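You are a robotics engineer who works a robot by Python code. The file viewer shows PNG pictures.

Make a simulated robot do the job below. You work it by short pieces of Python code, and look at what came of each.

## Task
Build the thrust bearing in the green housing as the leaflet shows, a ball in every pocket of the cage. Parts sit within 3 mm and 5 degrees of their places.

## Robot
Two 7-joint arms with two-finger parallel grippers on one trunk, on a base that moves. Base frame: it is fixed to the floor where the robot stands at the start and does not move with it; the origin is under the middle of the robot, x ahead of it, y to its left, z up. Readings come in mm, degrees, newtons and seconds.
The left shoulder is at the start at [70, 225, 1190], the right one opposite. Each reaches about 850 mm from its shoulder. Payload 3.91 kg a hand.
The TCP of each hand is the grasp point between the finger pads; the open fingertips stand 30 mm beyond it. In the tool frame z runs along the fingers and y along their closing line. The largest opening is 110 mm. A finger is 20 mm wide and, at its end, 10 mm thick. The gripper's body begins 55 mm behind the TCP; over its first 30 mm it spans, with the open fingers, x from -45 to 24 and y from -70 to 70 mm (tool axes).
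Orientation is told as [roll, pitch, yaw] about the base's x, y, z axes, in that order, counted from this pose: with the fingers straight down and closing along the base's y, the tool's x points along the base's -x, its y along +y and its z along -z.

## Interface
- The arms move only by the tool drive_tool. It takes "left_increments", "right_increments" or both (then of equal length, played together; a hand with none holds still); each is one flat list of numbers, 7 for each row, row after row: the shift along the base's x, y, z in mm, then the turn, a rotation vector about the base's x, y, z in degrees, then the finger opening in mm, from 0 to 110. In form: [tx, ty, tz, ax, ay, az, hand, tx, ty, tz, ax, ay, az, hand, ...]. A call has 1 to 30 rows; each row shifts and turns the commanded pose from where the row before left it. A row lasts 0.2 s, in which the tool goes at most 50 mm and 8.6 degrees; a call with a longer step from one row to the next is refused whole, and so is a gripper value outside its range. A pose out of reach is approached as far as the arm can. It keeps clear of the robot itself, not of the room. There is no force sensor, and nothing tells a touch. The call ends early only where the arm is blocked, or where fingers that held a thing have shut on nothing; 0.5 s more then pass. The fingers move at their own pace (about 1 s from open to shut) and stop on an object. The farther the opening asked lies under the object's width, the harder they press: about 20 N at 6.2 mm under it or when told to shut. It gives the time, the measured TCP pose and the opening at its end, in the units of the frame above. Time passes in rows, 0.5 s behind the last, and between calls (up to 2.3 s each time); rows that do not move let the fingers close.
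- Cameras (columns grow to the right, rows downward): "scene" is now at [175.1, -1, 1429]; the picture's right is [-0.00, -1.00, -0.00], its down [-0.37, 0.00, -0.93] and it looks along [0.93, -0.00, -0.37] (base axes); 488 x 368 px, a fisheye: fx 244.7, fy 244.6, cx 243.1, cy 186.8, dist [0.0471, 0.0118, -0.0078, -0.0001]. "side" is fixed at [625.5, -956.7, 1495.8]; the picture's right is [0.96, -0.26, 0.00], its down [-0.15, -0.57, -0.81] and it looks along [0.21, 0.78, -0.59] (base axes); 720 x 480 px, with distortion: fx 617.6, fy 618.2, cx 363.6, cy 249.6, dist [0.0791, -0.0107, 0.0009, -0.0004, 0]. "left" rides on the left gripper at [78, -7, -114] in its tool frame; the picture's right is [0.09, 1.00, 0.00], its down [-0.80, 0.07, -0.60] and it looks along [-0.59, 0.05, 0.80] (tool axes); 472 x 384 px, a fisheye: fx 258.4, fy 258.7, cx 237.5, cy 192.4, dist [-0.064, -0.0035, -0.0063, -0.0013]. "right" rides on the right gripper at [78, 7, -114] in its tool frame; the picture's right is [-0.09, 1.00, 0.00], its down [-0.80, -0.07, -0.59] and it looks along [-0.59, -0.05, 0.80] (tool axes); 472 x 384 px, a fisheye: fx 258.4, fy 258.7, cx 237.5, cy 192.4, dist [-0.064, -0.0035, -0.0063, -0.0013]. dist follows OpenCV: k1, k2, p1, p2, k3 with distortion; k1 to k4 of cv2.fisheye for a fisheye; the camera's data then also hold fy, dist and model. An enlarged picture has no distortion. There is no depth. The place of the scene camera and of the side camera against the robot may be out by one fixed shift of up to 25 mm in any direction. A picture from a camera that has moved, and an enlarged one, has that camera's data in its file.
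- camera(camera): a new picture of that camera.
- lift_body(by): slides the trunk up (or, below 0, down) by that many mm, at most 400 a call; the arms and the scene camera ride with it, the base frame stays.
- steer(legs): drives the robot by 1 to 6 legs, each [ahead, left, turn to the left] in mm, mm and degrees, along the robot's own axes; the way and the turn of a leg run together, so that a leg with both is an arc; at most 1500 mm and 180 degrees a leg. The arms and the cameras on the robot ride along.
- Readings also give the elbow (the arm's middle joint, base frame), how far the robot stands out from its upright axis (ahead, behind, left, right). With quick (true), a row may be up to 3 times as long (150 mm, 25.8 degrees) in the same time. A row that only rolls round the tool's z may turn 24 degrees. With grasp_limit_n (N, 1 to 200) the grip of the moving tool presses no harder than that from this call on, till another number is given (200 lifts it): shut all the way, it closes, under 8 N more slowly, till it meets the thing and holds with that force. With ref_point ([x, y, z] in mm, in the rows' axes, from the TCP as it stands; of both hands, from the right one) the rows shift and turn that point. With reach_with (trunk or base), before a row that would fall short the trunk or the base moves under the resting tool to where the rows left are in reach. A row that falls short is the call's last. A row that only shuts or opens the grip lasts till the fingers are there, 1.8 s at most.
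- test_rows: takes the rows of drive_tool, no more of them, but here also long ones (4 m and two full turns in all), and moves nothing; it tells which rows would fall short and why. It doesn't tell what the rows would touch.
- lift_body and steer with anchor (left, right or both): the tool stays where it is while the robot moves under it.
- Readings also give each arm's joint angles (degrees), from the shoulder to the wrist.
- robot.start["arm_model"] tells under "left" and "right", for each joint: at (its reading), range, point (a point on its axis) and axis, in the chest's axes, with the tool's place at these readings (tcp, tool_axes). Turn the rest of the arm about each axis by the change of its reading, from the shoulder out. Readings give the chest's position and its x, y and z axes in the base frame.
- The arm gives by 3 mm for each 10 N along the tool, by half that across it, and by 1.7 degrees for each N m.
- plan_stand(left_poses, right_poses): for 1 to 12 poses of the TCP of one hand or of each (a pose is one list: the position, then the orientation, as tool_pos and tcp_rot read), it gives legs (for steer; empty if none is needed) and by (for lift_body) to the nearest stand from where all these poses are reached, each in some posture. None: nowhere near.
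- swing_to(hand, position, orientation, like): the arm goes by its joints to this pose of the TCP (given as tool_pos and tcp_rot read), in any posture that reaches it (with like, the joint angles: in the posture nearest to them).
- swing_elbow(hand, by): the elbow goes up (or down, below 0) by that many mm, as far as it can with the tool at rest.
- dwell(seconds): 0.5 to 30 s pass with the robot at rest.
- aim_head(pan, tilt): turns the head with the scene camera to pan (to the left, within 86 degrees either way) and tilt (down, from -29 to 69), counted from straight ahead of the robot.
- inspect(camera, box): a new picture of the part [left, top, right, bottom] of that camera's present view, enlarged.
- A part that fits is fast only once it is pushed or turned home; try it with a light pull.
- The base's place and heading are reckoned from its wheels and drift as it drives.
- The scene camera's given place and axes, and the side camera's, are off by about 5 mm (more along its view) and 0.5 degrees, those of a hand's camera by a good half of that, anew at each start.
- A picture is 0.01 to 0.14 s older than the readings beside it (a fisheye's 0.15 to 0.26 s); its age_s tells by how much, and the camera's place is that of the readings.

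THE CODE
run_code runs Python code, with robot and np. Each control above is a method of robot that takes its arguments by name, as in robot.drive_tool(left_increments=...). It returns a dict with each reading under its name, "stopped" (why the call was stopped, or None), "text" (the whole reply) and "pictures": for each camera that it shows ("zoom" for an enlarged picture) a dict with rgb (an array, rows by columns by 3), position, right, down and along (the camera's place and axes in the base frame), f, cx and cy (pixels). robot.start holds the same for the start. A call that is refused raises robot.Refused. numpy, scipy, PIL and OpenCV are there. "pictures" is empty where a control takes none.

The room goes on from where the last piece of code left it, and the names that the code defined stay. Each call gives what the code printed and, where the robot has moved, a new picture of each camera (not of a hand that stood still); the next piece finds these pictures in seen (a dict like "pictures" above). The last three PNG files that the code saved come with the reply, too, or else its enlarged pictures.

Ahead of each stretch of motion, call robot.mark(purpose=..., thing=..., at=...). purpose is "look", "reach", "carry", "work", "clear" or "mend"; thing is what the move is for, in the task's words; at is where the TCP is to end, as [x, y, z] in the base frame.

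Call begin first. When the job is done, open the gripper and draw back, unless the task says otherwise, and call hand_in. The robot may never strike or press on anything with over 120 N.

Request:
begin()

```text
The code runs in /workdir/runs/start0.
time: 0.0
left_tool_pos: [487.1, 114.3, 1183.3]
left_tcp_rot: [0.0, 0.0, 0.0]
left_width: 109.6
left_joint angles: [145.4, 16.9, -123.4, 86.5, -83.7, 52.4, 146.3]
left_elbow: [245.4, 297.0, 1419.8]
right_tool_pos: [467.0, -233.8, 1163.8]
right_tcp_rot: [0.2, -0.1, 0.0]
right_width: 109.8
right_joint angles: [-27.5, 146.2, 46.6, 98.2, -83.8, 47.2, 137.3]
right_elbow: [201.4, -381.4, 1413.6]
trunk travel left (down, up): [-685.0, 255.0]
robot x, y, heading: [1.8, 1.0, -0.0]
stands out: [539.0, 265.0, 373.0, 461.0]
chest position: [4.6, -1.0, 1189.6]
chest axes: [[1.0, 0.0, -0.0039], [0.0, 1.0, 0.0006], [0.0039, -0.0006, 1.0]]
head pan, tilt: [-0.1, 21.3]
at 0 s; pictures: scene, right, left, side
```

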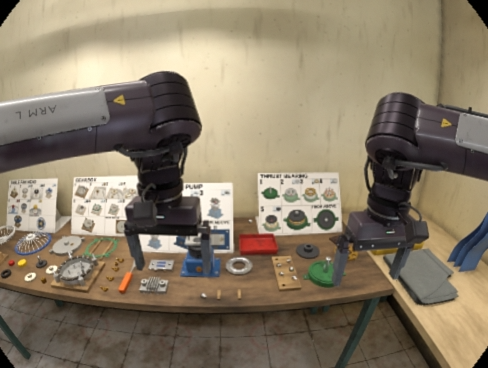

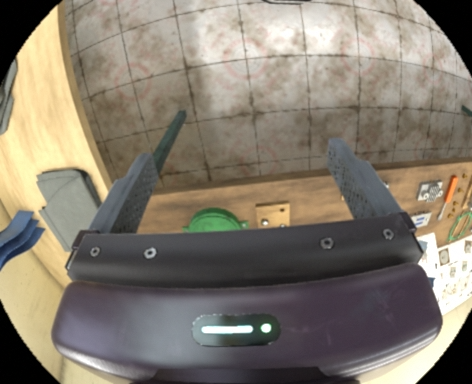

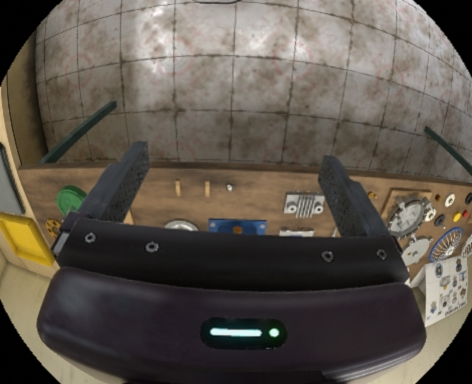

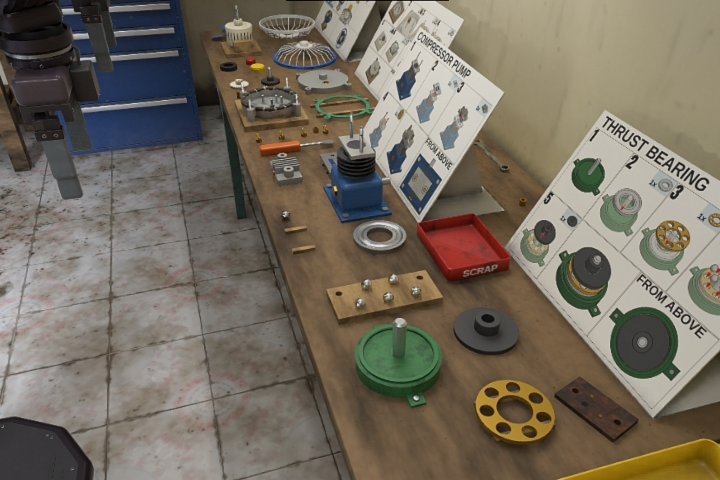

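```python
from PIL import Image
import cv2
def save(p,name,scale=1):
    im=Image.fromarray(p['rgb'])
    if scale!=1: im=im.resize((int(im.width*scale),int(im.height*scale)),Image.LANCZOS)
    im.save(name)
def zoom(cam,box,name=None):
    r=robot.inspect(camera=cam,box=box); p=r['pictures']['zoom']
    if name: save(p,name)
    return p
z1=zoom('scene',[250,165,350,240],'z1.png')
z2=zoom('side',[500,100,720,420],'z2.png')
z3=zoom('side',[260,190,560,450],'z3.png')
print({k:(v if k!='rgb' else v.shape) for k,v in z1.items()})
print(robot.start.keys())
for c,p in robot.start['pictures'].items(): print(c,{k:(v if k!='rgb' else v.shape) for k,v in p.items()})
print(robot.start['arm_model'])
```

```text
{'position': array([ 1.751e+02, -1.000e+00,  1.429e+03]), 'right': array([-1.5e-03, -1.0e+00, -6.0e-04]), 'down': array([-0.3672,  0.0011, -0.9301]), 'along': array([ 0.9301, -0.0012, -0.3672]), 'f': 1107.7, 'cx': -31.6, 'cy': 167.0, 'age_s': 0.212, 'rgb': (488, 488, 3)}
dict_keys(['stopped', 'text', 'time', 'left_tool_pos', 'left_tcp_rot', 'left_width', 'left_joint angles', 'left_elbow', 'right_tool_pos', 'right_tcp_rot', 'right_width', 'right_joint angles', 'right_elbow', 'trunk travel left (down, up)', 'robot x, y, heading', 'stands out', 'chest position', 'chest axes', 'head pan, tilt', 'pictures', 'arm_model'])
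scene {'position': array([ 1.751e+02, -1.000e+00,  1.429e+03]), 'right': array([-1.5e-03, -1.0e+00, -6.0e-04]), 'down': array([-0.3672,  0.0011, -0.9301]), 'along': array([ 0.9301, -0.0012, -0.3672]), 'f': 244.7, 'cx': 243.1, 'cy': 186.8, 'fy': 244.6, 'dist': array([ 0.0471,  0.0118, -0.0078, -0.0001]), 'model': 'fisheye', 'age_s': 0.212, 'rgb': (368, 488, 3)}
right {'position': array([ 387.9, -228.5, 1276.9]), 'right': array([0.0883, 0.9961, 0.0041]), 'down': array([ 0.7988, -0.0733,  0.5971]), 'along': array([ 0.5952, -0.0494, -0.8022]), 'f': 258.4, 'cx': 237.5, 'cy': 192.4, 'fy': 258.7, 'dist': array([-0.064 , -0.0035, -0.0063, -0.0013]), 'model': 'fisheye', 'age_s': 0.228, 'rgb': (384, 472, 3)}
left {'position': array([ 408.3,  106.6, 1297.6]), 'right': array([-0.0891,  0.996 ,  0.0022]), 'down': array([0.8006, 0.0703, 0.595 ]), 'along': array([ 0.5925,  0.0547, -0.8037]), 'f': 258.4, 'cx': 237.5, 'cy': 192.4, 'fy': 258.7, 'dist': array([-0.064 , -0.0035, -0.0063, -0.0013]), 'model': 'fisheye', 'age_s': 0.25, 'rgb': (384, 472, 3)}
side {'position': array([ 625.5, -956.7, 1495.8]), 'right': array([ 0.9645, -0.2641,  0.    ]), 'down': array([-0.1549, -0.5657, -0.81  ]), 'along': array([ 0.2139,  0.7812, -0.5865]), 'f': 617.6, 'cx': 363.6, 'cy': 249.6, 'fy': 618.2, 'dist': array([ 0.0791, -0.0107,  0.0009, -0.0004,  0.    ]), 'model': 'radial', 'age_s': 0.027, 'rgb': (480, 720, 3)}
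{'left': {'at': [145.44, 16.87, -123.45, 86.5, -83.74, 52.37, 146.33], 'range': [[-66.0, 170.0], [-23.0, 147.0], [-147.0, 147.0], [2.0, 144.0], [-84.0, 84.0], [-115.0, 115.0], [-172.0, 172.0]], 'point': [[65.3, 155.7, 0.4], [65.3, 225.7, 0.3], [113.9, 251.9, 71.4], [239.1, 296.9, 235.1], [426.8, 81.6, 233.4], [476.6, 114.5, 187.9], [477.0, 114.5, 132.9]], 'axis': [[0.0, -1.0, 0.0006], [-0.8258, 0.0003, 0.564], [-0.5397, -0.2907, -0.7901], [0.5988, 0.5271, -0.603], [-0.5026, -0.3388, -0.7953], [-0.5545, 0.8322, -0.004], [-0.0068, 0.0003, 1.0]], 'slides': [False, False, False, False, False, False, False], 'tcp': [477.9, 114.5, -2.1], 'tool_axes': [[-1.0, -0.0002, -0.0068], [-0.0002, 1.0, -0.0003], [0.0068, -0.0003, -1.0]]}, 'right': {'at': [-27.47, 146.22, 46.58, 98.23, -83.82, 47.2, 137.29], 'range': [[-66.0, 170.0], [-23.0, 147.0], [-147.0, 147.0], [2.0, 144.0], [-84.0, 84.0], [-115.0, 115.0], [-172.0, 172.0]], 'point': [[65.3, -154.3, 0.5], [65.3, -224.3, 0.6], [99.6, -274.3, 67.1], [195.4, -378.9, 223.3], [414.2, -195.2, 220.3], [455.2, -232.4, 169.6], [455.9, -232.2, 114.6]], 'axis': [[0.0, -1.0, 0.0006], [-0.8891, 0.0003, 0.4578], [0.3805, -0.5556, 0.7393], [-0.4708, 0.5717, 0.6719], [0.4906, -0.4634, 0.738], [0.6784, 0.7347, 0.0104], [0.0117, 0.0033, -0.9999]], 'slides': [False, False, False, False, False, False, False], 'tcp': [457.4, -231.7, -20.3], 'tool_axes': [[-0.9999, 0.0002, -0.0117], [0.0002, 1.0, 0.0033], [0.0117, 0.0033, -0.9999]]}}
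at 0 s; pictures: z1.png, z2.png, z3.png
```

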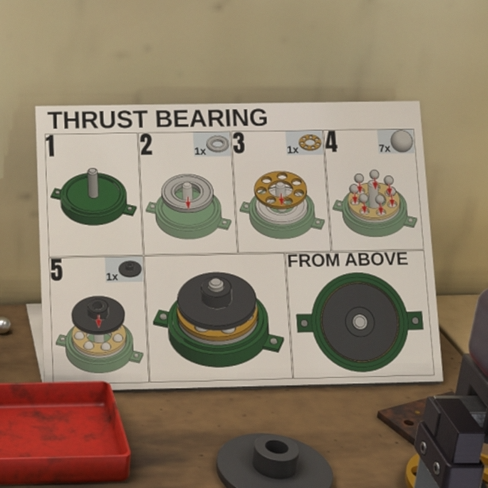

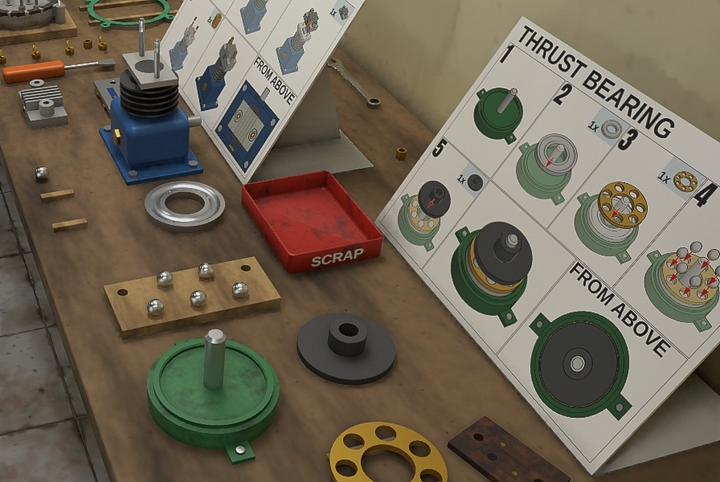

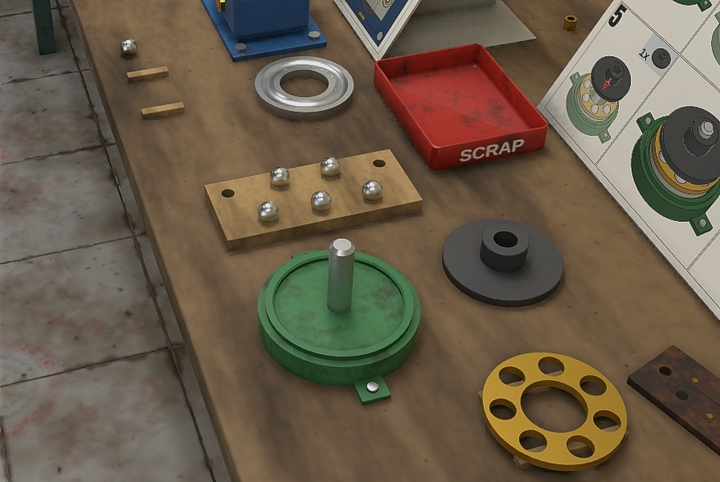

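```python
z1=zoom('scene',[255,170,315,210],'z1.png')
z2=zoom('scene',[190,210,310,310],'z2.png')
z3=zoom('side',[440,120,560,230],'z3.png')
```

```text
at 0 s; pictures: z1.png, z2.png, z3.png
```

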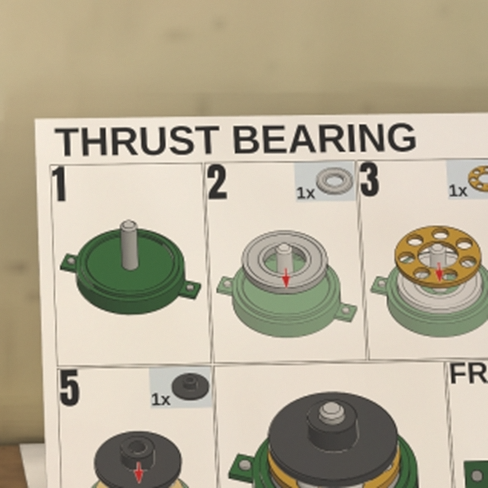

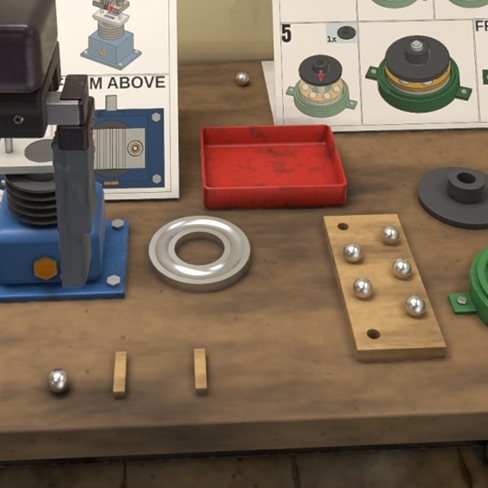

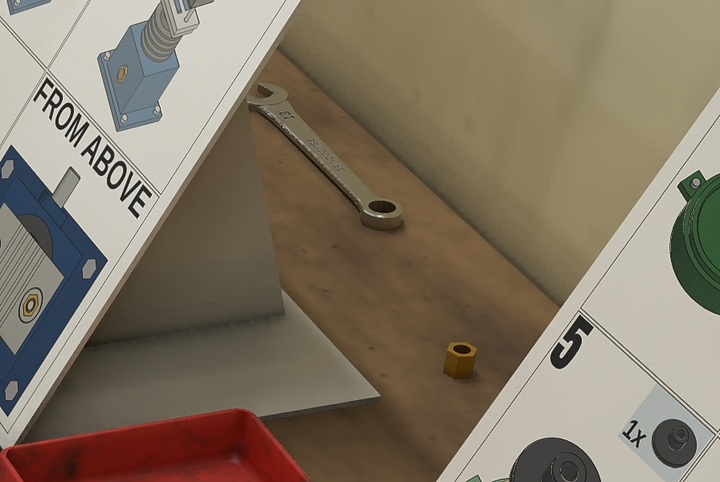

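```python
z4=zoom('side',[270,195,420,275],'z1.png')
z5=zoom('side',[455,355,645,455],'z2.png')
z6=zoom('side',[590,150,720,330],'z3.png')
```

```text
at 0 s; pictures: z1.png, z2.png, z3.png
```

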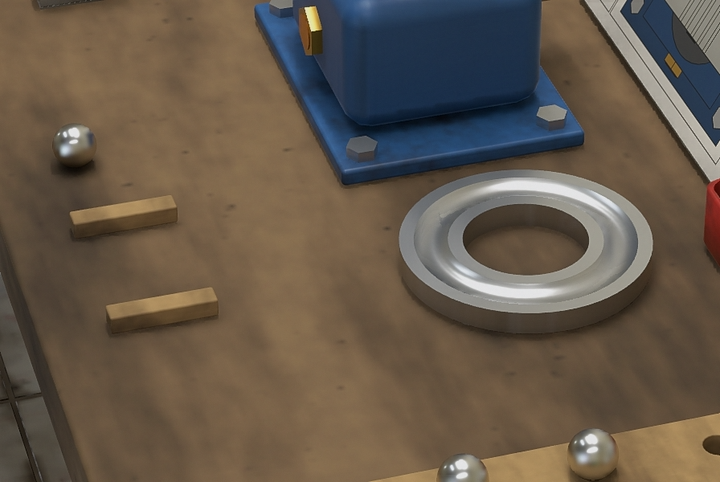

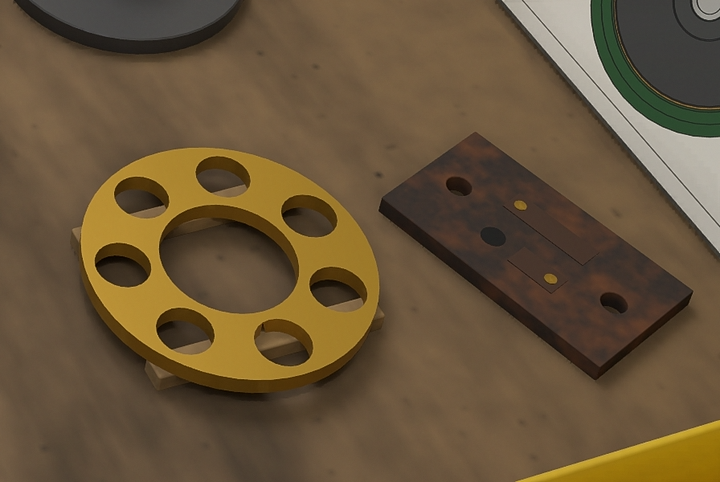

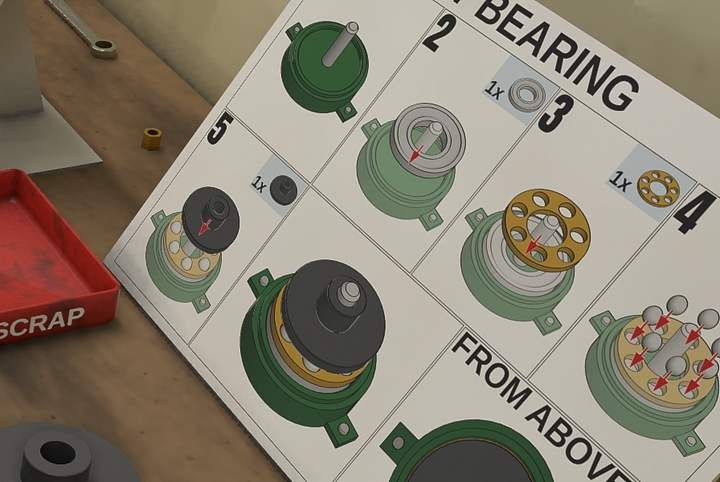

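```python
def ray(p,u,v):
    f=p['f']; fy=p.get('fy',f)
    if 'dist' in p and p.get('model') in('fisheye','radial'):
        K=np.array([[f,0,p['cx']],[0,fy,p['cy']],[0,0,1.]])
        pt=np.array([[[u,v]]],float)
        if p['model']=='fisheye':
            x=(u-p['cx'])/f; y=(v-p['cy'])/fy; td=np.hypot(x,y); k=p['dist']; t=td
            for i in range(20):
                g=t*(1+k[0]*t**2+k[1]*t**4+k[2]*t**6+k[3]*t**8)-td
                dg=1+3*k[0]*t**2+5*k[1]*t**4+7*k[2]*t**6+9*k[3]*t**8
                t-=g/dg
            s=np.sin(t)/max(td,1e-12); d=np.array([x*s,y*s,np.cos(t)])
        else:
            q=cv2.undistortPoints(pt,K,np.array(p['dist'],float))[0,0]; d=np.array([q[0],q[1],1])
    else:
        d=np.array([(u-p['cx'])/f,(v-p['cy'])/fy,1])
    w=d[0]*np.array(p['right'])+d[1]*np.array(p['down'])+d[2]*np.array(p['along'])
    return np.array(p['position'],float),w/np.linalg.norm(w)
def proj(p,X):
    X=np.atleast_2d(np.array(X,float))-p['position']
    c=np.stack([X@p['right'],X@p['down'],X@p['along']],1)
    f=p['f']; fy=p.get('fy',f)
    if p.get('model')=='fisheye':
        r=np.hypot(c[:,0],c[:,1]); t=np.arctan2(r,c[:,2]); k=p['dist']
        td=t*(1+k[0]*t**2+k[1]*t**4+k[2]*t**6+k[3]*t**8); s=td/np.maximum(r,1e-9)
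        x=c[:,0]*s;y=c[:,1]*s
    elif p.get('model')=='radial':
        k1,k2,p1,p2,k3=p['dist']; a=c[:,0]/c[:,2]; b=c[:,1]/c[:,2]; r2=a*a+b*b; s=1+k1*r2+k2*r2**2+k3*r2**3
        x=a*s+2*p1*a*b+p2*(r2+2*a*a); y=b*s+p1*(r2+2*b*b)+2*p2*a*b
    else:
        x=c[:,0]/c[:,2]; y=c[:,1]/c[:,2]
    return np.stack([p['cx']+f*x,p['cy']+fy*y],1)
def onz(p,u,v,z):
    o,d=ray(p,u,v); return o+d*(z-o[2])/d[2]
def tri(*rs):
    A=np.zeros((3,3));b=np.zeros(3)
    for o,d in rs:
        M=np.eye(3)-np.outer(d,d);A+=M;b+=M@o
    X=np.linalg.solve(A,b)
    return X,[np.linalg.norm(np.cross(X-o,d)) for o,d in rs]
np.set_printoptions(precision=1,suppress=True)
sA=zoom('scene',[265,235,345,305],'z1.png')
sB=zoom('scene',[195,245,260,310],'z2.png')
dA=zoom('side',[315,260,525,415],'z3.png')
```

```text
at 0 s; pictures: z1.png, z2.png, z3.png
```

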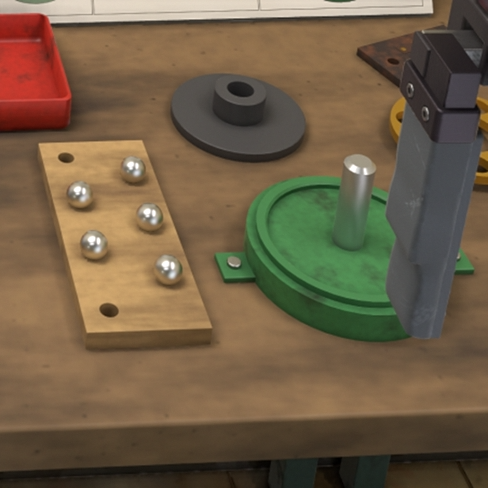

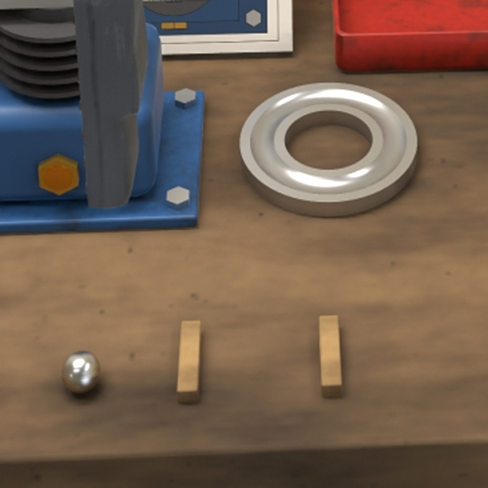

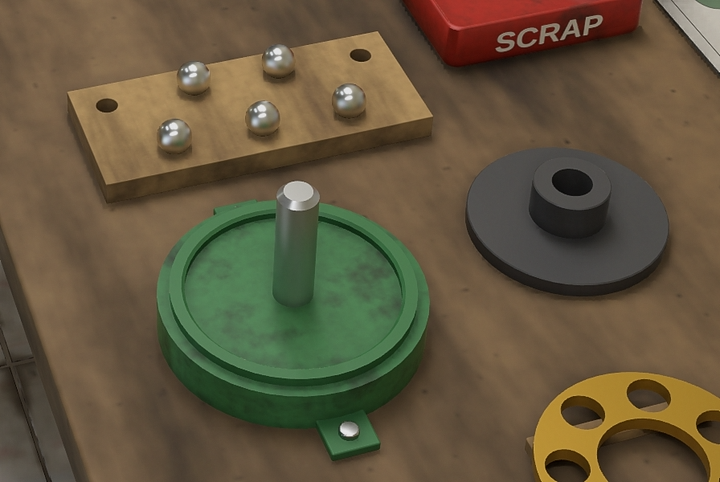

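```python
pairs={
'pin':((sA,359,162),(dA,298,190)),
'screwL':((sA,234,261),None),
'cap':((sA,240,89),(dA,572,182)),
'b1':((sA,168,270),(dA,174,135)),
'b2':((sA,149.5,217),(dA,262.5,117)),
'b3':((sA,133,169),(dA,349,100)),
'b4':((sA,94,245),(dA,193.5,77.5)),
'b5':((sA,79.5,194.5),(dA,278,61)),
'h1':((sA,108.5,310),(dA,107,105)),
'h2':((sA,65.5,157.5),(dA,360,55)),
'c1':((sA,212,328),(dA,106,184)),
'c2':((sA,85,333),(dA,67,92)),
'c3':((sA,38,143),(dA,378,31)),
'c4':((sA,143,140),(dA,433,117)),
'b6':((sB,81,372),(z4,74,145)),
'race':((sB,328.5,140),(z4,526,239)),
'bolt1':((sB,178,195),(z4,362,144)),
'bolt2':((sB,185,95.5),(z4,552,113)),
's1':((sB,178,391),(z4,69,212)),
's2':((sB,339,316),(z4,218,302)),
}
for k,(a,b) in pairs.items():
    if b: 
        X,e=tri(ray(*a),ray(*b)); print(k,X,np.round(e,1))
```

```text
pin [ 858.7 -314.6  876.2] [3. 3.]
cap [1020.5 -284.6  816.6] [3.3 3.3]
b1 [ 831.7 -188.8  811.6] [3. 3.]
b2 [ 882.3 -186.5  811.1] [2.9 2.9]
b3 [ 933.  -184.4  810.5] [3. 3.]
b4 [ 855.  -143.9  811.3] [2.9 2.9]
b5 [ 905.4 -141.5  810.8] [3. 3.]
h1 [ 804.7 -146.   804.2] [3.1 3.1]
h2 [ 956.1 -138.7  802.4] [3. 3.]
c1 [ 789.5 -208.6  804.1] [3.5 3.5]
c2 [ 786.  -128.4  803.9] [3.4 3.4]
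c3 [ 973.7 -120.   802.1] [2.8 2.8]
c4 [ 977.  -200.7  801.8] [3.1 3.1]
b6 [756.3 130.9 802.2] [2.2 2.2]
race [925.2  13.  800.4] [2.2 2.2]
bolt1 [875.9  95.9 804.1] [2.1 2.1]
bolt2 [963.  100.7 802.6] [2.1 2.1]
s1 [746.2  82.7 800.6] [2.4 2.4]
s2 [793.9   5.6 798.7] [2.6 2.6]
at 0 s; pictures: none, as the robot has not moved
```

```python
sC=zoom('scene',[222,195,282,255],'z1.png')
sD=zoom('scene',[300,200,488,368],'z2.png')
sE=zoom('scene',[0,170,200,368],'z3.png')
```

```text
at 0 s; pictures: z1.png, z2.png, z3.png
```

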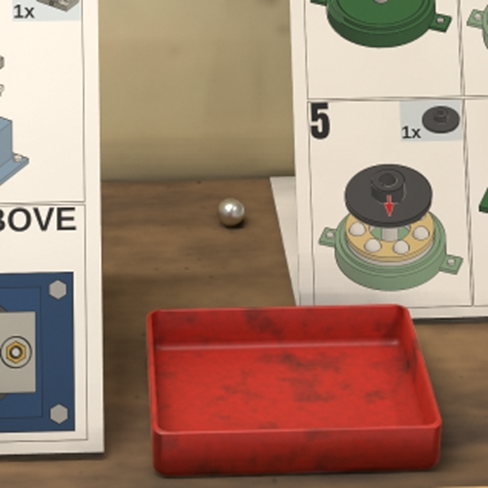

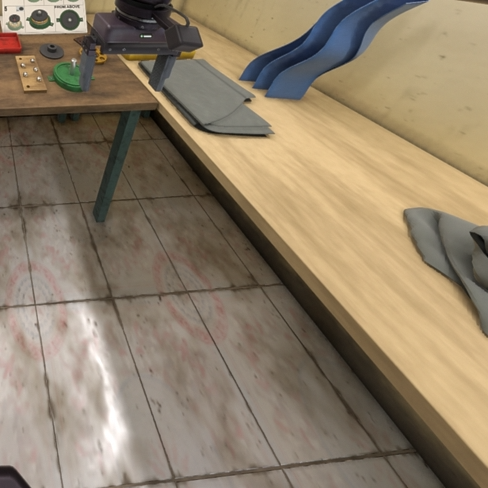

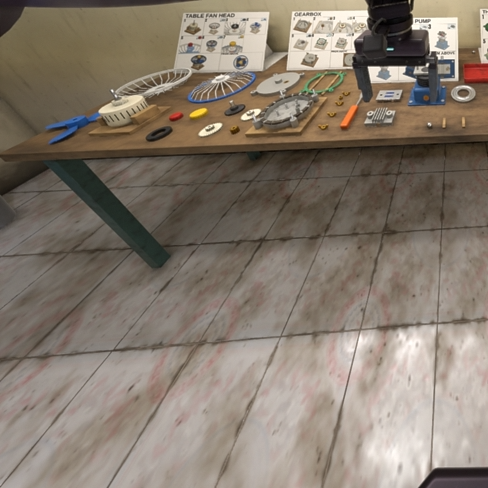

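```python
lA=zoom('left',[150,155,270,240],'z1.png')
rA=zoom('right',[175,170,305,240],'z2.png')
dB=zoom('side',[0,0,300,230],'z3.png')
```

```text
at 0 s; pictures: z1.png, z2.png, z3.png
```

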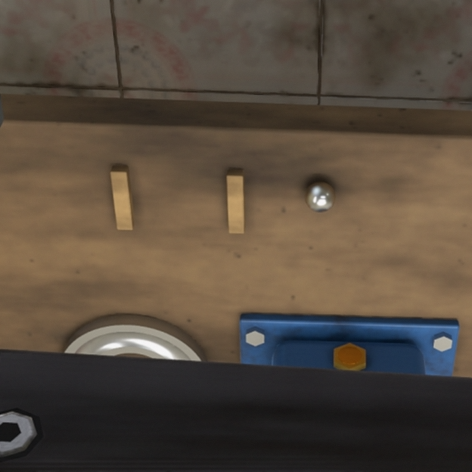

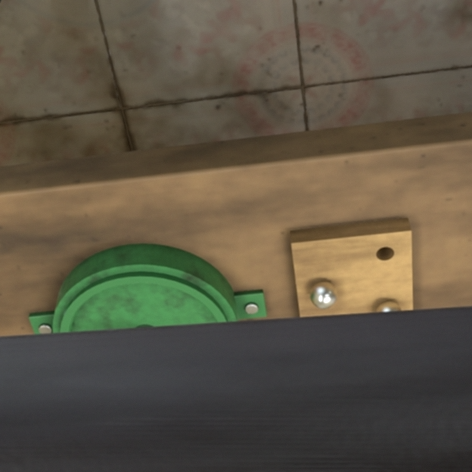

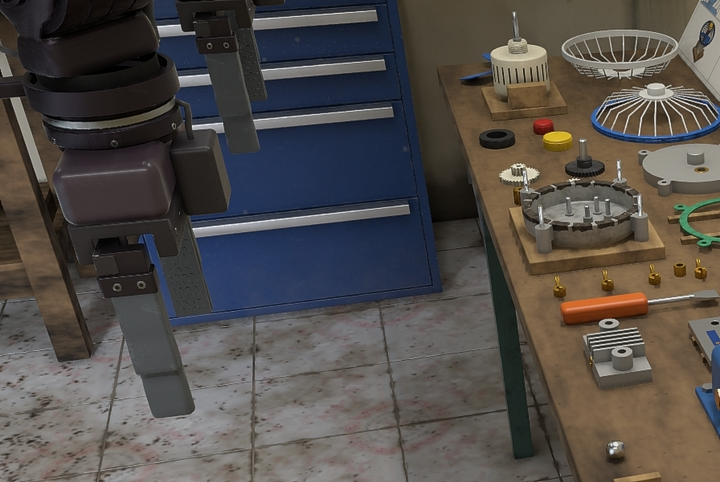

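```python
print('b6 L', onz(lA,320.5,196,802), tri(ray(lA,320.5,196),ray(z4,74,145)))
print('bolt1 L', onz(lA,254.5,339,804), tri(ray(lA,254.5,339),ray(z4,362,144)))
print('b1 R', onz(rA,322.5,294,811.6), tri(ray(rA,322.5,294),ray(dA,174,135)))
print('h1 R', onz(rA,385,253,804), tri(ray(rA,385,253),ray(dA,107,105)))
print('screwR', tri(ray(rA,45,329),ray(dA,349,429)),tri(ray(sA,458,257),ray(dA,349,429)))
print('screwL', tri(ray(rA,251.5,309),ray(sA,234,261)),onz(sA,234,261,800))
Z=790
print('ball7',onz(sC,231,211.5,795),onz(sC,231,211.5,799))
for n,(u,v) in dict(wallL=(102,180),leafFootBack=(271,177),leafFrontL=(301,322),pumpLeafR=(104,453),trayFL=(153,475),trayFR=(440,470)).items(): print(n,onz(sC,u,v,787))
S=robot.start['pictures']['scene']; D=robot.start['pictures']['side']
print('leaf TL',tri(ray(S,258.5,173),ray(D,605,110)))
print('pump leaf TR',tri(ray(S,232.5,183),ray(D,503,92)))
print('pump leaf BR',tri(ray(sC,104,453),ray(D,419,222)))
print('leaf BL',tri(ray(sC,301,322),ray(D,505,247)))
print('nut',onz(D,523,203,792),'wrench',onz(D,504,169,792))
print('edge',onz(sA,0,430,792),onz(sA,488,413,792),onz(sD,157,103,792),onz(sD,0,107,792))
print('leg',onz(sD,100,221,0),onz(sE,160,267,0))
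print('right bench',onz(sD,145,120,0),onz(sD,440,485,0))
print('right bench top',[onz(sD,u,v,790) for u,v in[(165,100),(488,470)]])
# sizes
def size(p,u1,v1,u2,v2,X):
    o,d1=ray(p,u1,v1);o,d2=ray(p,u2,v2); return np.arccos(d1@d2)*np.linalg.norm(np.array(X)-o)
print('ball',size(dA,157,135,191.5,135,[831.7,-188.8,811.6]),size(z4,52,145,96,145,[756.3,130.9,802.2]),size(sC,217,211,245,211,onz(sC,231,211.5,797)),size(sB,61.5,372,101,372,[756.3,130.9,802.2]))
print('race',size(z4,399,240,653,240,[925,13,800]),size(z4,463,240,590,240,[925,13,800]))
print('housing',size(dA,157,300,430,300,[859,-315,812]),size(dA,170,290,417,290,[859,-315,818]),size(dA,183,290,404,290,[859,-315,818]),'pin',size(dA,276,205,319,205,[859,-315,870]))
print('cap',size(dA,467,215,669,215,[1020,-285,798]),size(dA,532,182,611,182,[1020,-285,817]),size(dA,551,182,593,182,[1020,-285,817]))
C=onz(z5,229,259,803);print('cage',C,size(z5,80,262,380,262,C),size(z5,160,259,299,259,C),size(z5,94,265,151,265,C))
```

```text
b6 L [760.2 121.8 802. ] (array([754.8, 121.3, 807.4]), [np.float64(1.3314134895680902), np.float64(1.3314134895680765)])
bolt1 L [885.8  84.4 804. ] (array([873.8,  84.1, 812.3]), [np.float64(2.9104750833483255), np.float64(2.910475083348862)])
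b1 R [ 830.6 -197.7  811.6] (array([ 827.2, -197.7,  816.1]), [np.float64(0.6789361393362968), np.float64(0.6789361393361304)])
h1 R [ 803.1 -153.3  804. ] (array([ 800.8, -153.5,  807.3]), [np.float64(0.4991556012382751), np.float64(0.49915560123844877)])
screwR (array([ 855.4, -402.5,  803.1]), [np.float64(0.2543774819460398), np.float64(0.2543774819459314)]) (array([ 860.8, -393.7,  795.4]), [np.float64(2.851938362965201), np.float64(2.85193836296519)])
screwL (array([ 886.4, -249.9,  768.4]), [np.float64(2.8413142922401295), np.float64(2.8413142922404124)]) [ 856.3 -238.1  800. ]
ball7 [1288.3  -41.2  795. ] [1281.3  -40.9  799. ]
wallL [1348.6   51.   787. ]
leafFootBack [1352.8  -72.5  787. ]
leafFrontL [1162.1  -81.9  787. ]
pumpLeafR [1029.2   38.4  787. ]
trayFL [1009.5   10.4  787. ]
trayFR [1013.5 -149.7  787. ]
leaf TL (array([1302.5,  -77.7, 1054.3]), [np.float64(1.5877957368744149), np.float64(1.5877957368741182)])
pump leaf TR (array([1167.9,   43.7, 1054.7]), [np.float64(0.1397864754122591), np.float64(0.13978647541211536)])
pump leaf BR (array([1015.9,   37.7,  796.8]), [np.float64(0.1487168301386804), np.float64(0.14871683013854306)])
leaf BL (array([1151.8,  -81.6,  792. ]), [np.float64(1.549425553781343), np.float64(1.549425553781422)])
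nut [1259.    55.2  792. ] wrench [1286.7  205.5  792. ]
edge [729.4 -69.4 792. ] [ 740.6 -360.1  792. ] [ 748.3 -560.5  792. ] [733.8 -43.4 792. ]
leg [ 792.4 -533.2    0. ] [ 696.7 1418.8    0. ]
right bench [ 1321.5 -1079.4     0. ] [  262.6 -1179.      0. ]
right bench top [array([ 762.1, -597.2,  790. ]), array([ 221.7, -598.8,  790. ])]
ball 18.627174271936227 18.89101761501896 19.438903481236927 18.97270343136489
race 105.14513024972959 52.59605773749675
housing 133.7165137360386 120.58727673711415 107.92177946000221 pin 20.355754396292166
cap 104.16335019725649 40.31920336396428 21.435140132711094
cage [ 981.8 -456.8  803. ] 106.62038063120589 49.45443053545761 20.63396882347422
at 0 s; pictures: none, as the robot has not moved
```

```python
fR1=zoom('right',[85,140,185,240],'z1.png')
fR2=zoom('right',[310,125,410,225],'z2.png')
fS=zoom('scene',[105,150,235,280],'z3.png')
for p in (fR1,fR2,fS): print(p['f'],p['cx'],p['cy'],p['position'],p['along'])
```

```text
944.3 667.2 246.8 [ 387.9 -228.5 1276.9] [ 0.6 -0.  -0.8]
830.1 -241.1 309.8 [ 387.9 -228.5 1276.9] [ 0.6 -0.  -0.8]
790.2 514.1 136.1 [ 175.1   -1.  1429. ] [ 0.9 -0.  -0.4]
at 0 s; pictures: z1.png, z2.png, z3.png
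```

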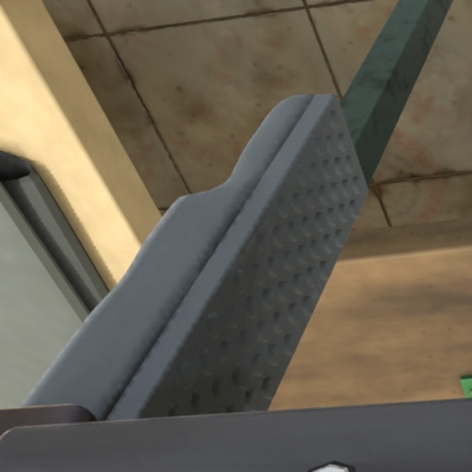

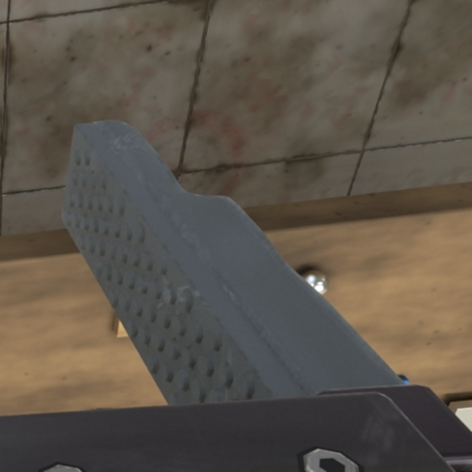

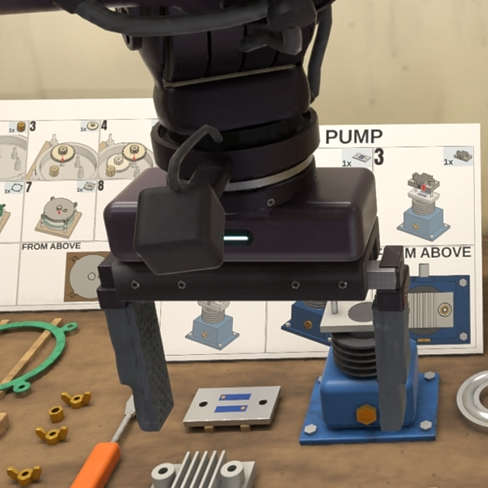

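```python
gD=zoom('side',[0,0,140,210],'z1.png')
gS=zoom('scene',[310,80,488,290],'z2.png')
gS2=zoom('scene',[40,60,240,280],'z3.png')
```

```text
at 0 s; pictures: z1.png, z2.png, z3.png
```

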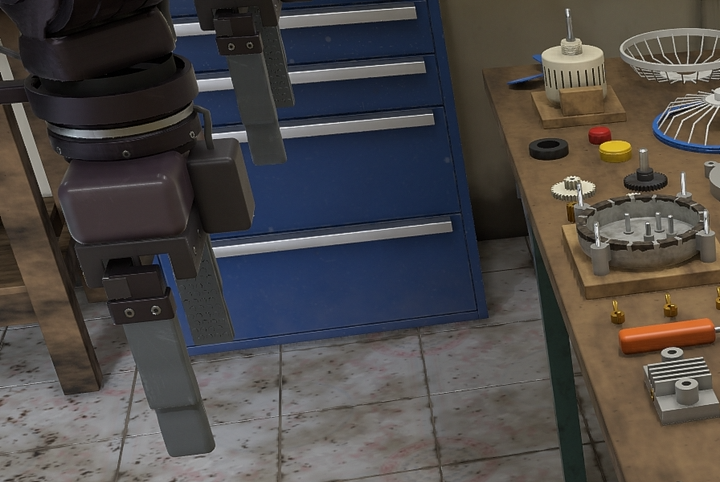

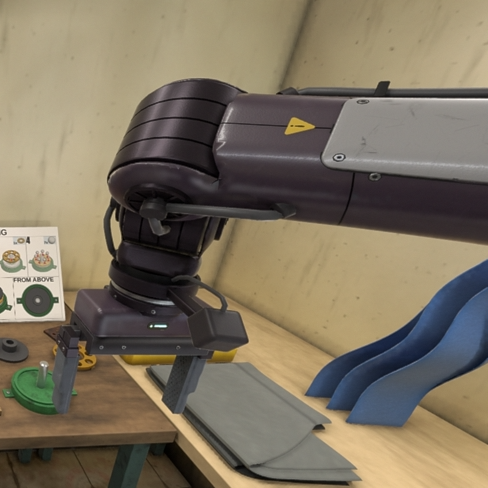

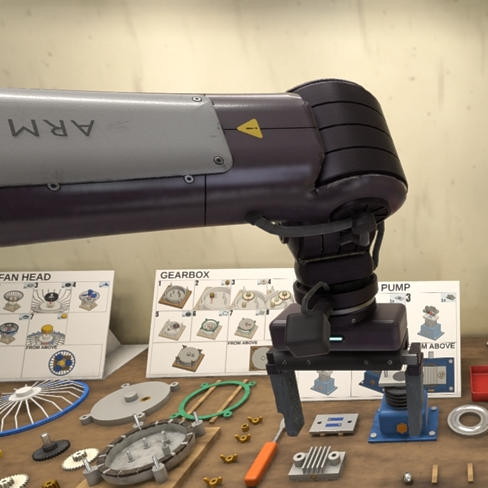

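```python
from scipy.spatial.transform import Rotation as Rot
from scipy.optimize import least_squares
R0=np.diag([-1.,1,-1])
def Rtool(rpy): return Rot.from_euler('xyz',rpy,degrees=True).as_matrix()@R0
def rpy_of(R): return Rot.from_matrix(R@R0).as_euler('xyz',degrees=True)
st=robot.start
Rr=Rtool(st['right_tcp_rot']); Pr=np.array(st['right_tool_pos'])
def intool(p,u,v,R,P,ax,val):
    o,d=ray(p,u,v); o=R.T@(o-P); d=R.T@d; return o+d*(val-o[ax])/d[ax]
print('cam in tool',Rr.T@(fR1['position']-Pr))
Rl=Rtool(st['left_tcp_rot']); Pl=np.array(st['left_tool_pos'])
print('cam in tool L',Rl.T@(lA['position']-Pl))
np.set_printoptions(precision=4)
print(Rr.T@np.stack([fR1['right'],fR1['down'],fR1['along']],1));print(Rl.T@np.stack([lA['right'],lA['down'],lA['along']],1))
np.set_printoptions(precision=1)
for uv in [(332,94),(313,94),(290,97),(272,112),(226,185),(180,196),(110,292),(22,405)]: print('f1',intool(fR1,*uv,Rr,Pr,0,10))
print('f1 far',intool(fR1,368,188,Rr,Pr,0,-10))
for uv in [(76,124),(97,122),(120,121),(135,128),(190,194),(230,197),(300,275),(405,382)]: print('f2',intool(fR2,*uv,Rr,Pr,0,10))
print('f2 far',intool(fR2,62,218,Rr,Pr,0,-10))
AM=st['arm_model']
def fk(side,q,full=False):
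    m=AM[side]; R=np.eye(3); t=np.zeros(3); pts=[];axs=[]
    for i in range(7):
        a=np.array(m['axis'][i]); a/=np.linalg.norm(a); p=np.array(m['point'][i])
        pts.append(R@p+t); axs.append(R@a)
        Ri=Rot.from_rotvec(a*np.radians(q[i]-m['at'][i])).as_matrix()
        t=R@(p-Ri@p)+t; R=R@Ri
    P=R@np.array(m['tcp'])+t; Rt=R@np.array(m['tool_axes']).T
    return (P,Rt,np.array(pts),np.array(axs)) if full else (P,Rt)
def ik(side,P,R,q0,w=0.02):
    m=AM[side]; lo,hi=np.array(m['range']).T
    q0=np.clip(q0,lo+1e-3,hi-1e-3)
    def res(q):
        p,r=fk(side,q); return np.r_[p-P,5*np.degrees(Rot.from_matrix(r@R.T).as_rotvec()),w*(q-q0)]
    s=least_squares(res,q0,bounds=(lo,hi),max_nfev=60); return s.x,np.linalg.norm(s.fun[:6])
print(fk('right',AM['right']['at'])[0], fk('right',[0,0,0,2,0,0,0],True))
print(st['text'])
print(robot.plan_stand(right_poses=[[925,5,825,0,0,0],[856,-323,850,0,0,0],[980,-465,825,0,0,0],[1018,-293,830,0,0,0],[755,121,825,0,0,0]]))
print(robot.plan_stand(right_poses=[[856,-323,850,0,0,0],[1275,-45,825,0,-20,0]]))
print(robot.plan_stand(left_poses=[[925,5,825,0,0,0],[856,-323,850,0,0,0],[755,121,825,0,0,0]],right_poses=[[856,-323,850,0,0,0],[980,-465,825,0,0,0],[1018,-293,830,0,0,0]]))
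```

```text
cam in tool [  78.9    5.7 -113.2]
cam in tool L [  78.8   -7.7 -114.3]
[[-0.0883 -0.7998 -0.5938]
 [ 0.9961 -0.0712 -0.0522]
 [-0.0005 -0.596   0.8031]]
[[ 0.0891 -0.8006 -0.5925]
 [ 0.996   0.0703  0.0547]
 [-0.0022 -0.595   0.8037]]
f1 [ 10.  -57.   29.9]
f1 [ 10.  -60.5  30.5]
f1 [ 10.  -64.3  30.1]
f1 [ 10.  -65.7  25.1]
f1 [ 10.  -65.    2.8]
f1 [ 10.  -71.    0.7]
f1 [ 10.  -70.7 -21.2]
f1 [ 10.  -71.2 -40.6]
f1 far [-10.  -56.9  31.6]
f2 [10.  58.6 30.6]
f2 [10.  62.4 30.7]
f2 [10.  66.5 30.4]
f2 [10. 68. 27.]
f2 [10.  67.7  2.4]
f2 [10.  73.   0.6]
f2 [ 10.   72.6 -20.9]
f2 [ 10.   73.2 -42.6]
f2 far [-10.   58.5  30.5]
[ 457.4 -231.7  -20.3] (array([  87.9, -224.8, -849.7]), array([[-1.,  0.,  0.],
       [ 0.,  1., -0.],
       [-0., -0., -1.]]), array([[  65.3, -154.3,    0.5],
       [  65.3, -224.3,    0.6],
       [  65.7, -224.4,  -89.4],
       [  86.5, -224.5, -299.4],
       [  77.6, -224.7, -584.9],
       [  80.6, -224.7, -659.9],
       [  82.7, -224.8, -714.9]]), array([[ 0., -1.,  0.],
       [-1.,  0., -0.],
       [ 0., -0., -1.],
       [-0., -1.,  0.],
       [-1.,  0., -0.],
       [-0., -1.,  0.],
       [ 0., -0., -1.]]))
time: 0.0
left_tool_pos: [487.1, 114.3, 1183.3]
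left_tcp_rot: [0.0, 0.0, 0.0]
left_width: 109.6
left_joint angles: [145.4, 16.9, -123.4, 86.5, -83.7, 52.4, 146.3]
left_elbow: [245.4, 297.0, 1419.8]
right_tool_pos: [467.0, -233.8, 1163.8]
right_tcp_rot: [0.2, -0.1, 0.0]
right_width: 109.8
right_joint angles: [-27.5, 146.2, 46.6, 98.2, -83.8, 47.2, 137.3]
right_elbow: [201.4, -381.4, 1413.6]
trunk travel left (down, up): [-685.0, 255.0]
robot x, y, heading: [1.8, 1.0, -0.0]
stands out: [539.0, 265.0, 373.0, 461.0]
chest position: [4.6, -1.0, 1189.6]
chest axes: [[1.0, 0.0, -0.0039], [0.0, 1.0, 0.0006], [0.0039, -0.0006, 1.0]]
head pan, tilt: [-0.1, 21.3]
{'stopped': None, 'text': 'legs: [[525.0, 0.0, 0.0]]\nby: 0.0', 'legs': [[525.0, 0.0, 0.0]], 'by': 0.0, 'pictures': {}}
{'stopped': None, 'text': 'legs: [[675.0, 75.0, 0.0]]\nby: 0.0', 'legs': [[675.0, 75.0, 0.0]], 'by': 0.0, 'pictures': {}}
{'stopped': None, 'text': 'legs: [[450.0, -225.0, 0.0]]\nby: -200.0', 'legs': [[450.0, -225.0, 0.0]], 'by': -200.0, 'pictures': {}}
at 0 s; pictures: scene, side
```

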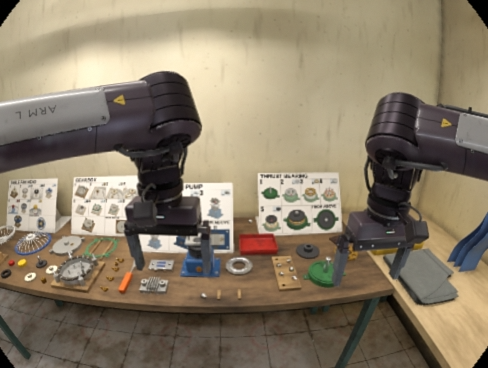

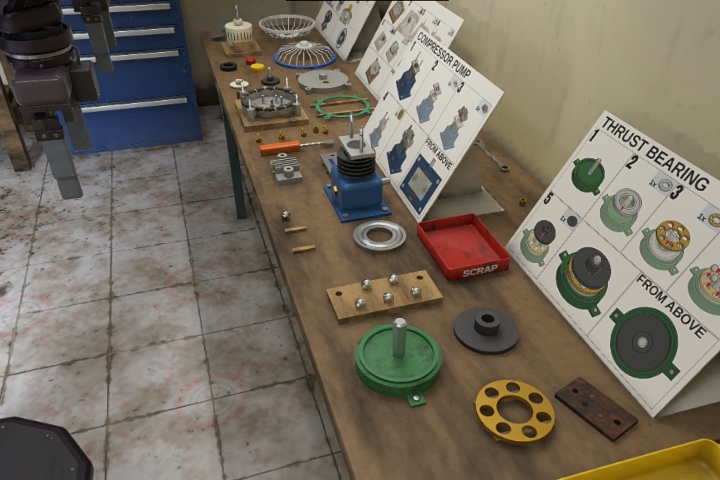

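```python
def seqrows(P0,R0_,poses,w=110):
    rows=[];P=np.array(P0,float);R=R0_
    for q in poses:
        Pn=np.array(q[:3],float);Rn=Rtool(q[3:6])
        rows+=list(Pn-P)+list(np.degrees(Rot.from_matrix(Rn@R.T).as_rotvec()))+[w];P,R=Pn,Rn
    return [float(x) for x in rows]
def rel(poses,b): return [[p[0]-b[0],p[1]-b[1],p[2]-b[2]]+list(p[3:]) for p in poses]
Ls=[[922,3,960,0,0,-45],[922,3,830,0,0,-45],[922,3,940,0,0,-45],[856,-323,940,0,0,-45],[856,-323,850,0,0,-45],[856,-323,940,0,0,-45],[755,121,940,0,0,-90],[755,121,830,0,0,-90]]
Rs=[[980,-480,1050,0,0,0],[980,-465,830,0,0,0],[980,-465,940,0,0,0],[856,-323,940,0,0,0],[856,-323,850,0,0,0],[856,-323,940,0,0,0],[830,-197,940,0,0,0],[830,-197,840,0,0,0],[900,-150,840,0,0,45],[1018,-293,830,0,0,0]]
for b in [(490,-150,0),(490,-150,-100)]:
    print(b)
    print(robot.test_rows(left_increments=seqrows(Pl,Rl,rel(Ls,b)))['text'])
    print(robot.test_rows(right_increments=seqrows(Pr,Rr,rel(Rs,b)))['text'])
```

```text
(490, -150, 0)
left hand would fall short: row 7, 8 (row 7: joint 4, 5 at its end (1 is at the shoulder); short by 111.0 mm and 11.0 degrees; another posture of the arm reaches the last pose; with reach_with the robot looks for a place from which the rows are in reach)
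right hand would fall short: row 7, 8, 9, 10 (row 7: joint 1, 7 at its end (1 is at the shoulder); short by 108.0 mm and 0.0 degrees; another posture of the arm reaches the last pose; with reach_with the robot looks for a place from which the rows are in reach)
(490, -150, -100)
left hand would fall short: row 4, 7, 8 (row 4: the arm would meet the robot's body; short by 12.0 mm and 0.0 degrees; the last pose is in reach with the trunk moved by 100.0 mm; with reach_with the robot looks for a place from which the rows are in reach)
right hand would fall short: row 7, 8, 9, 10 (row 7: joint 5, 7 at its end (1 is at the shoulder); short by 106.0 mm and 0.0 degrees; another posture of the arm reaches the last pose; with reach_with the robot looks for a place from which the rows are in reach)
at 0 s; pictures: scene, side
```

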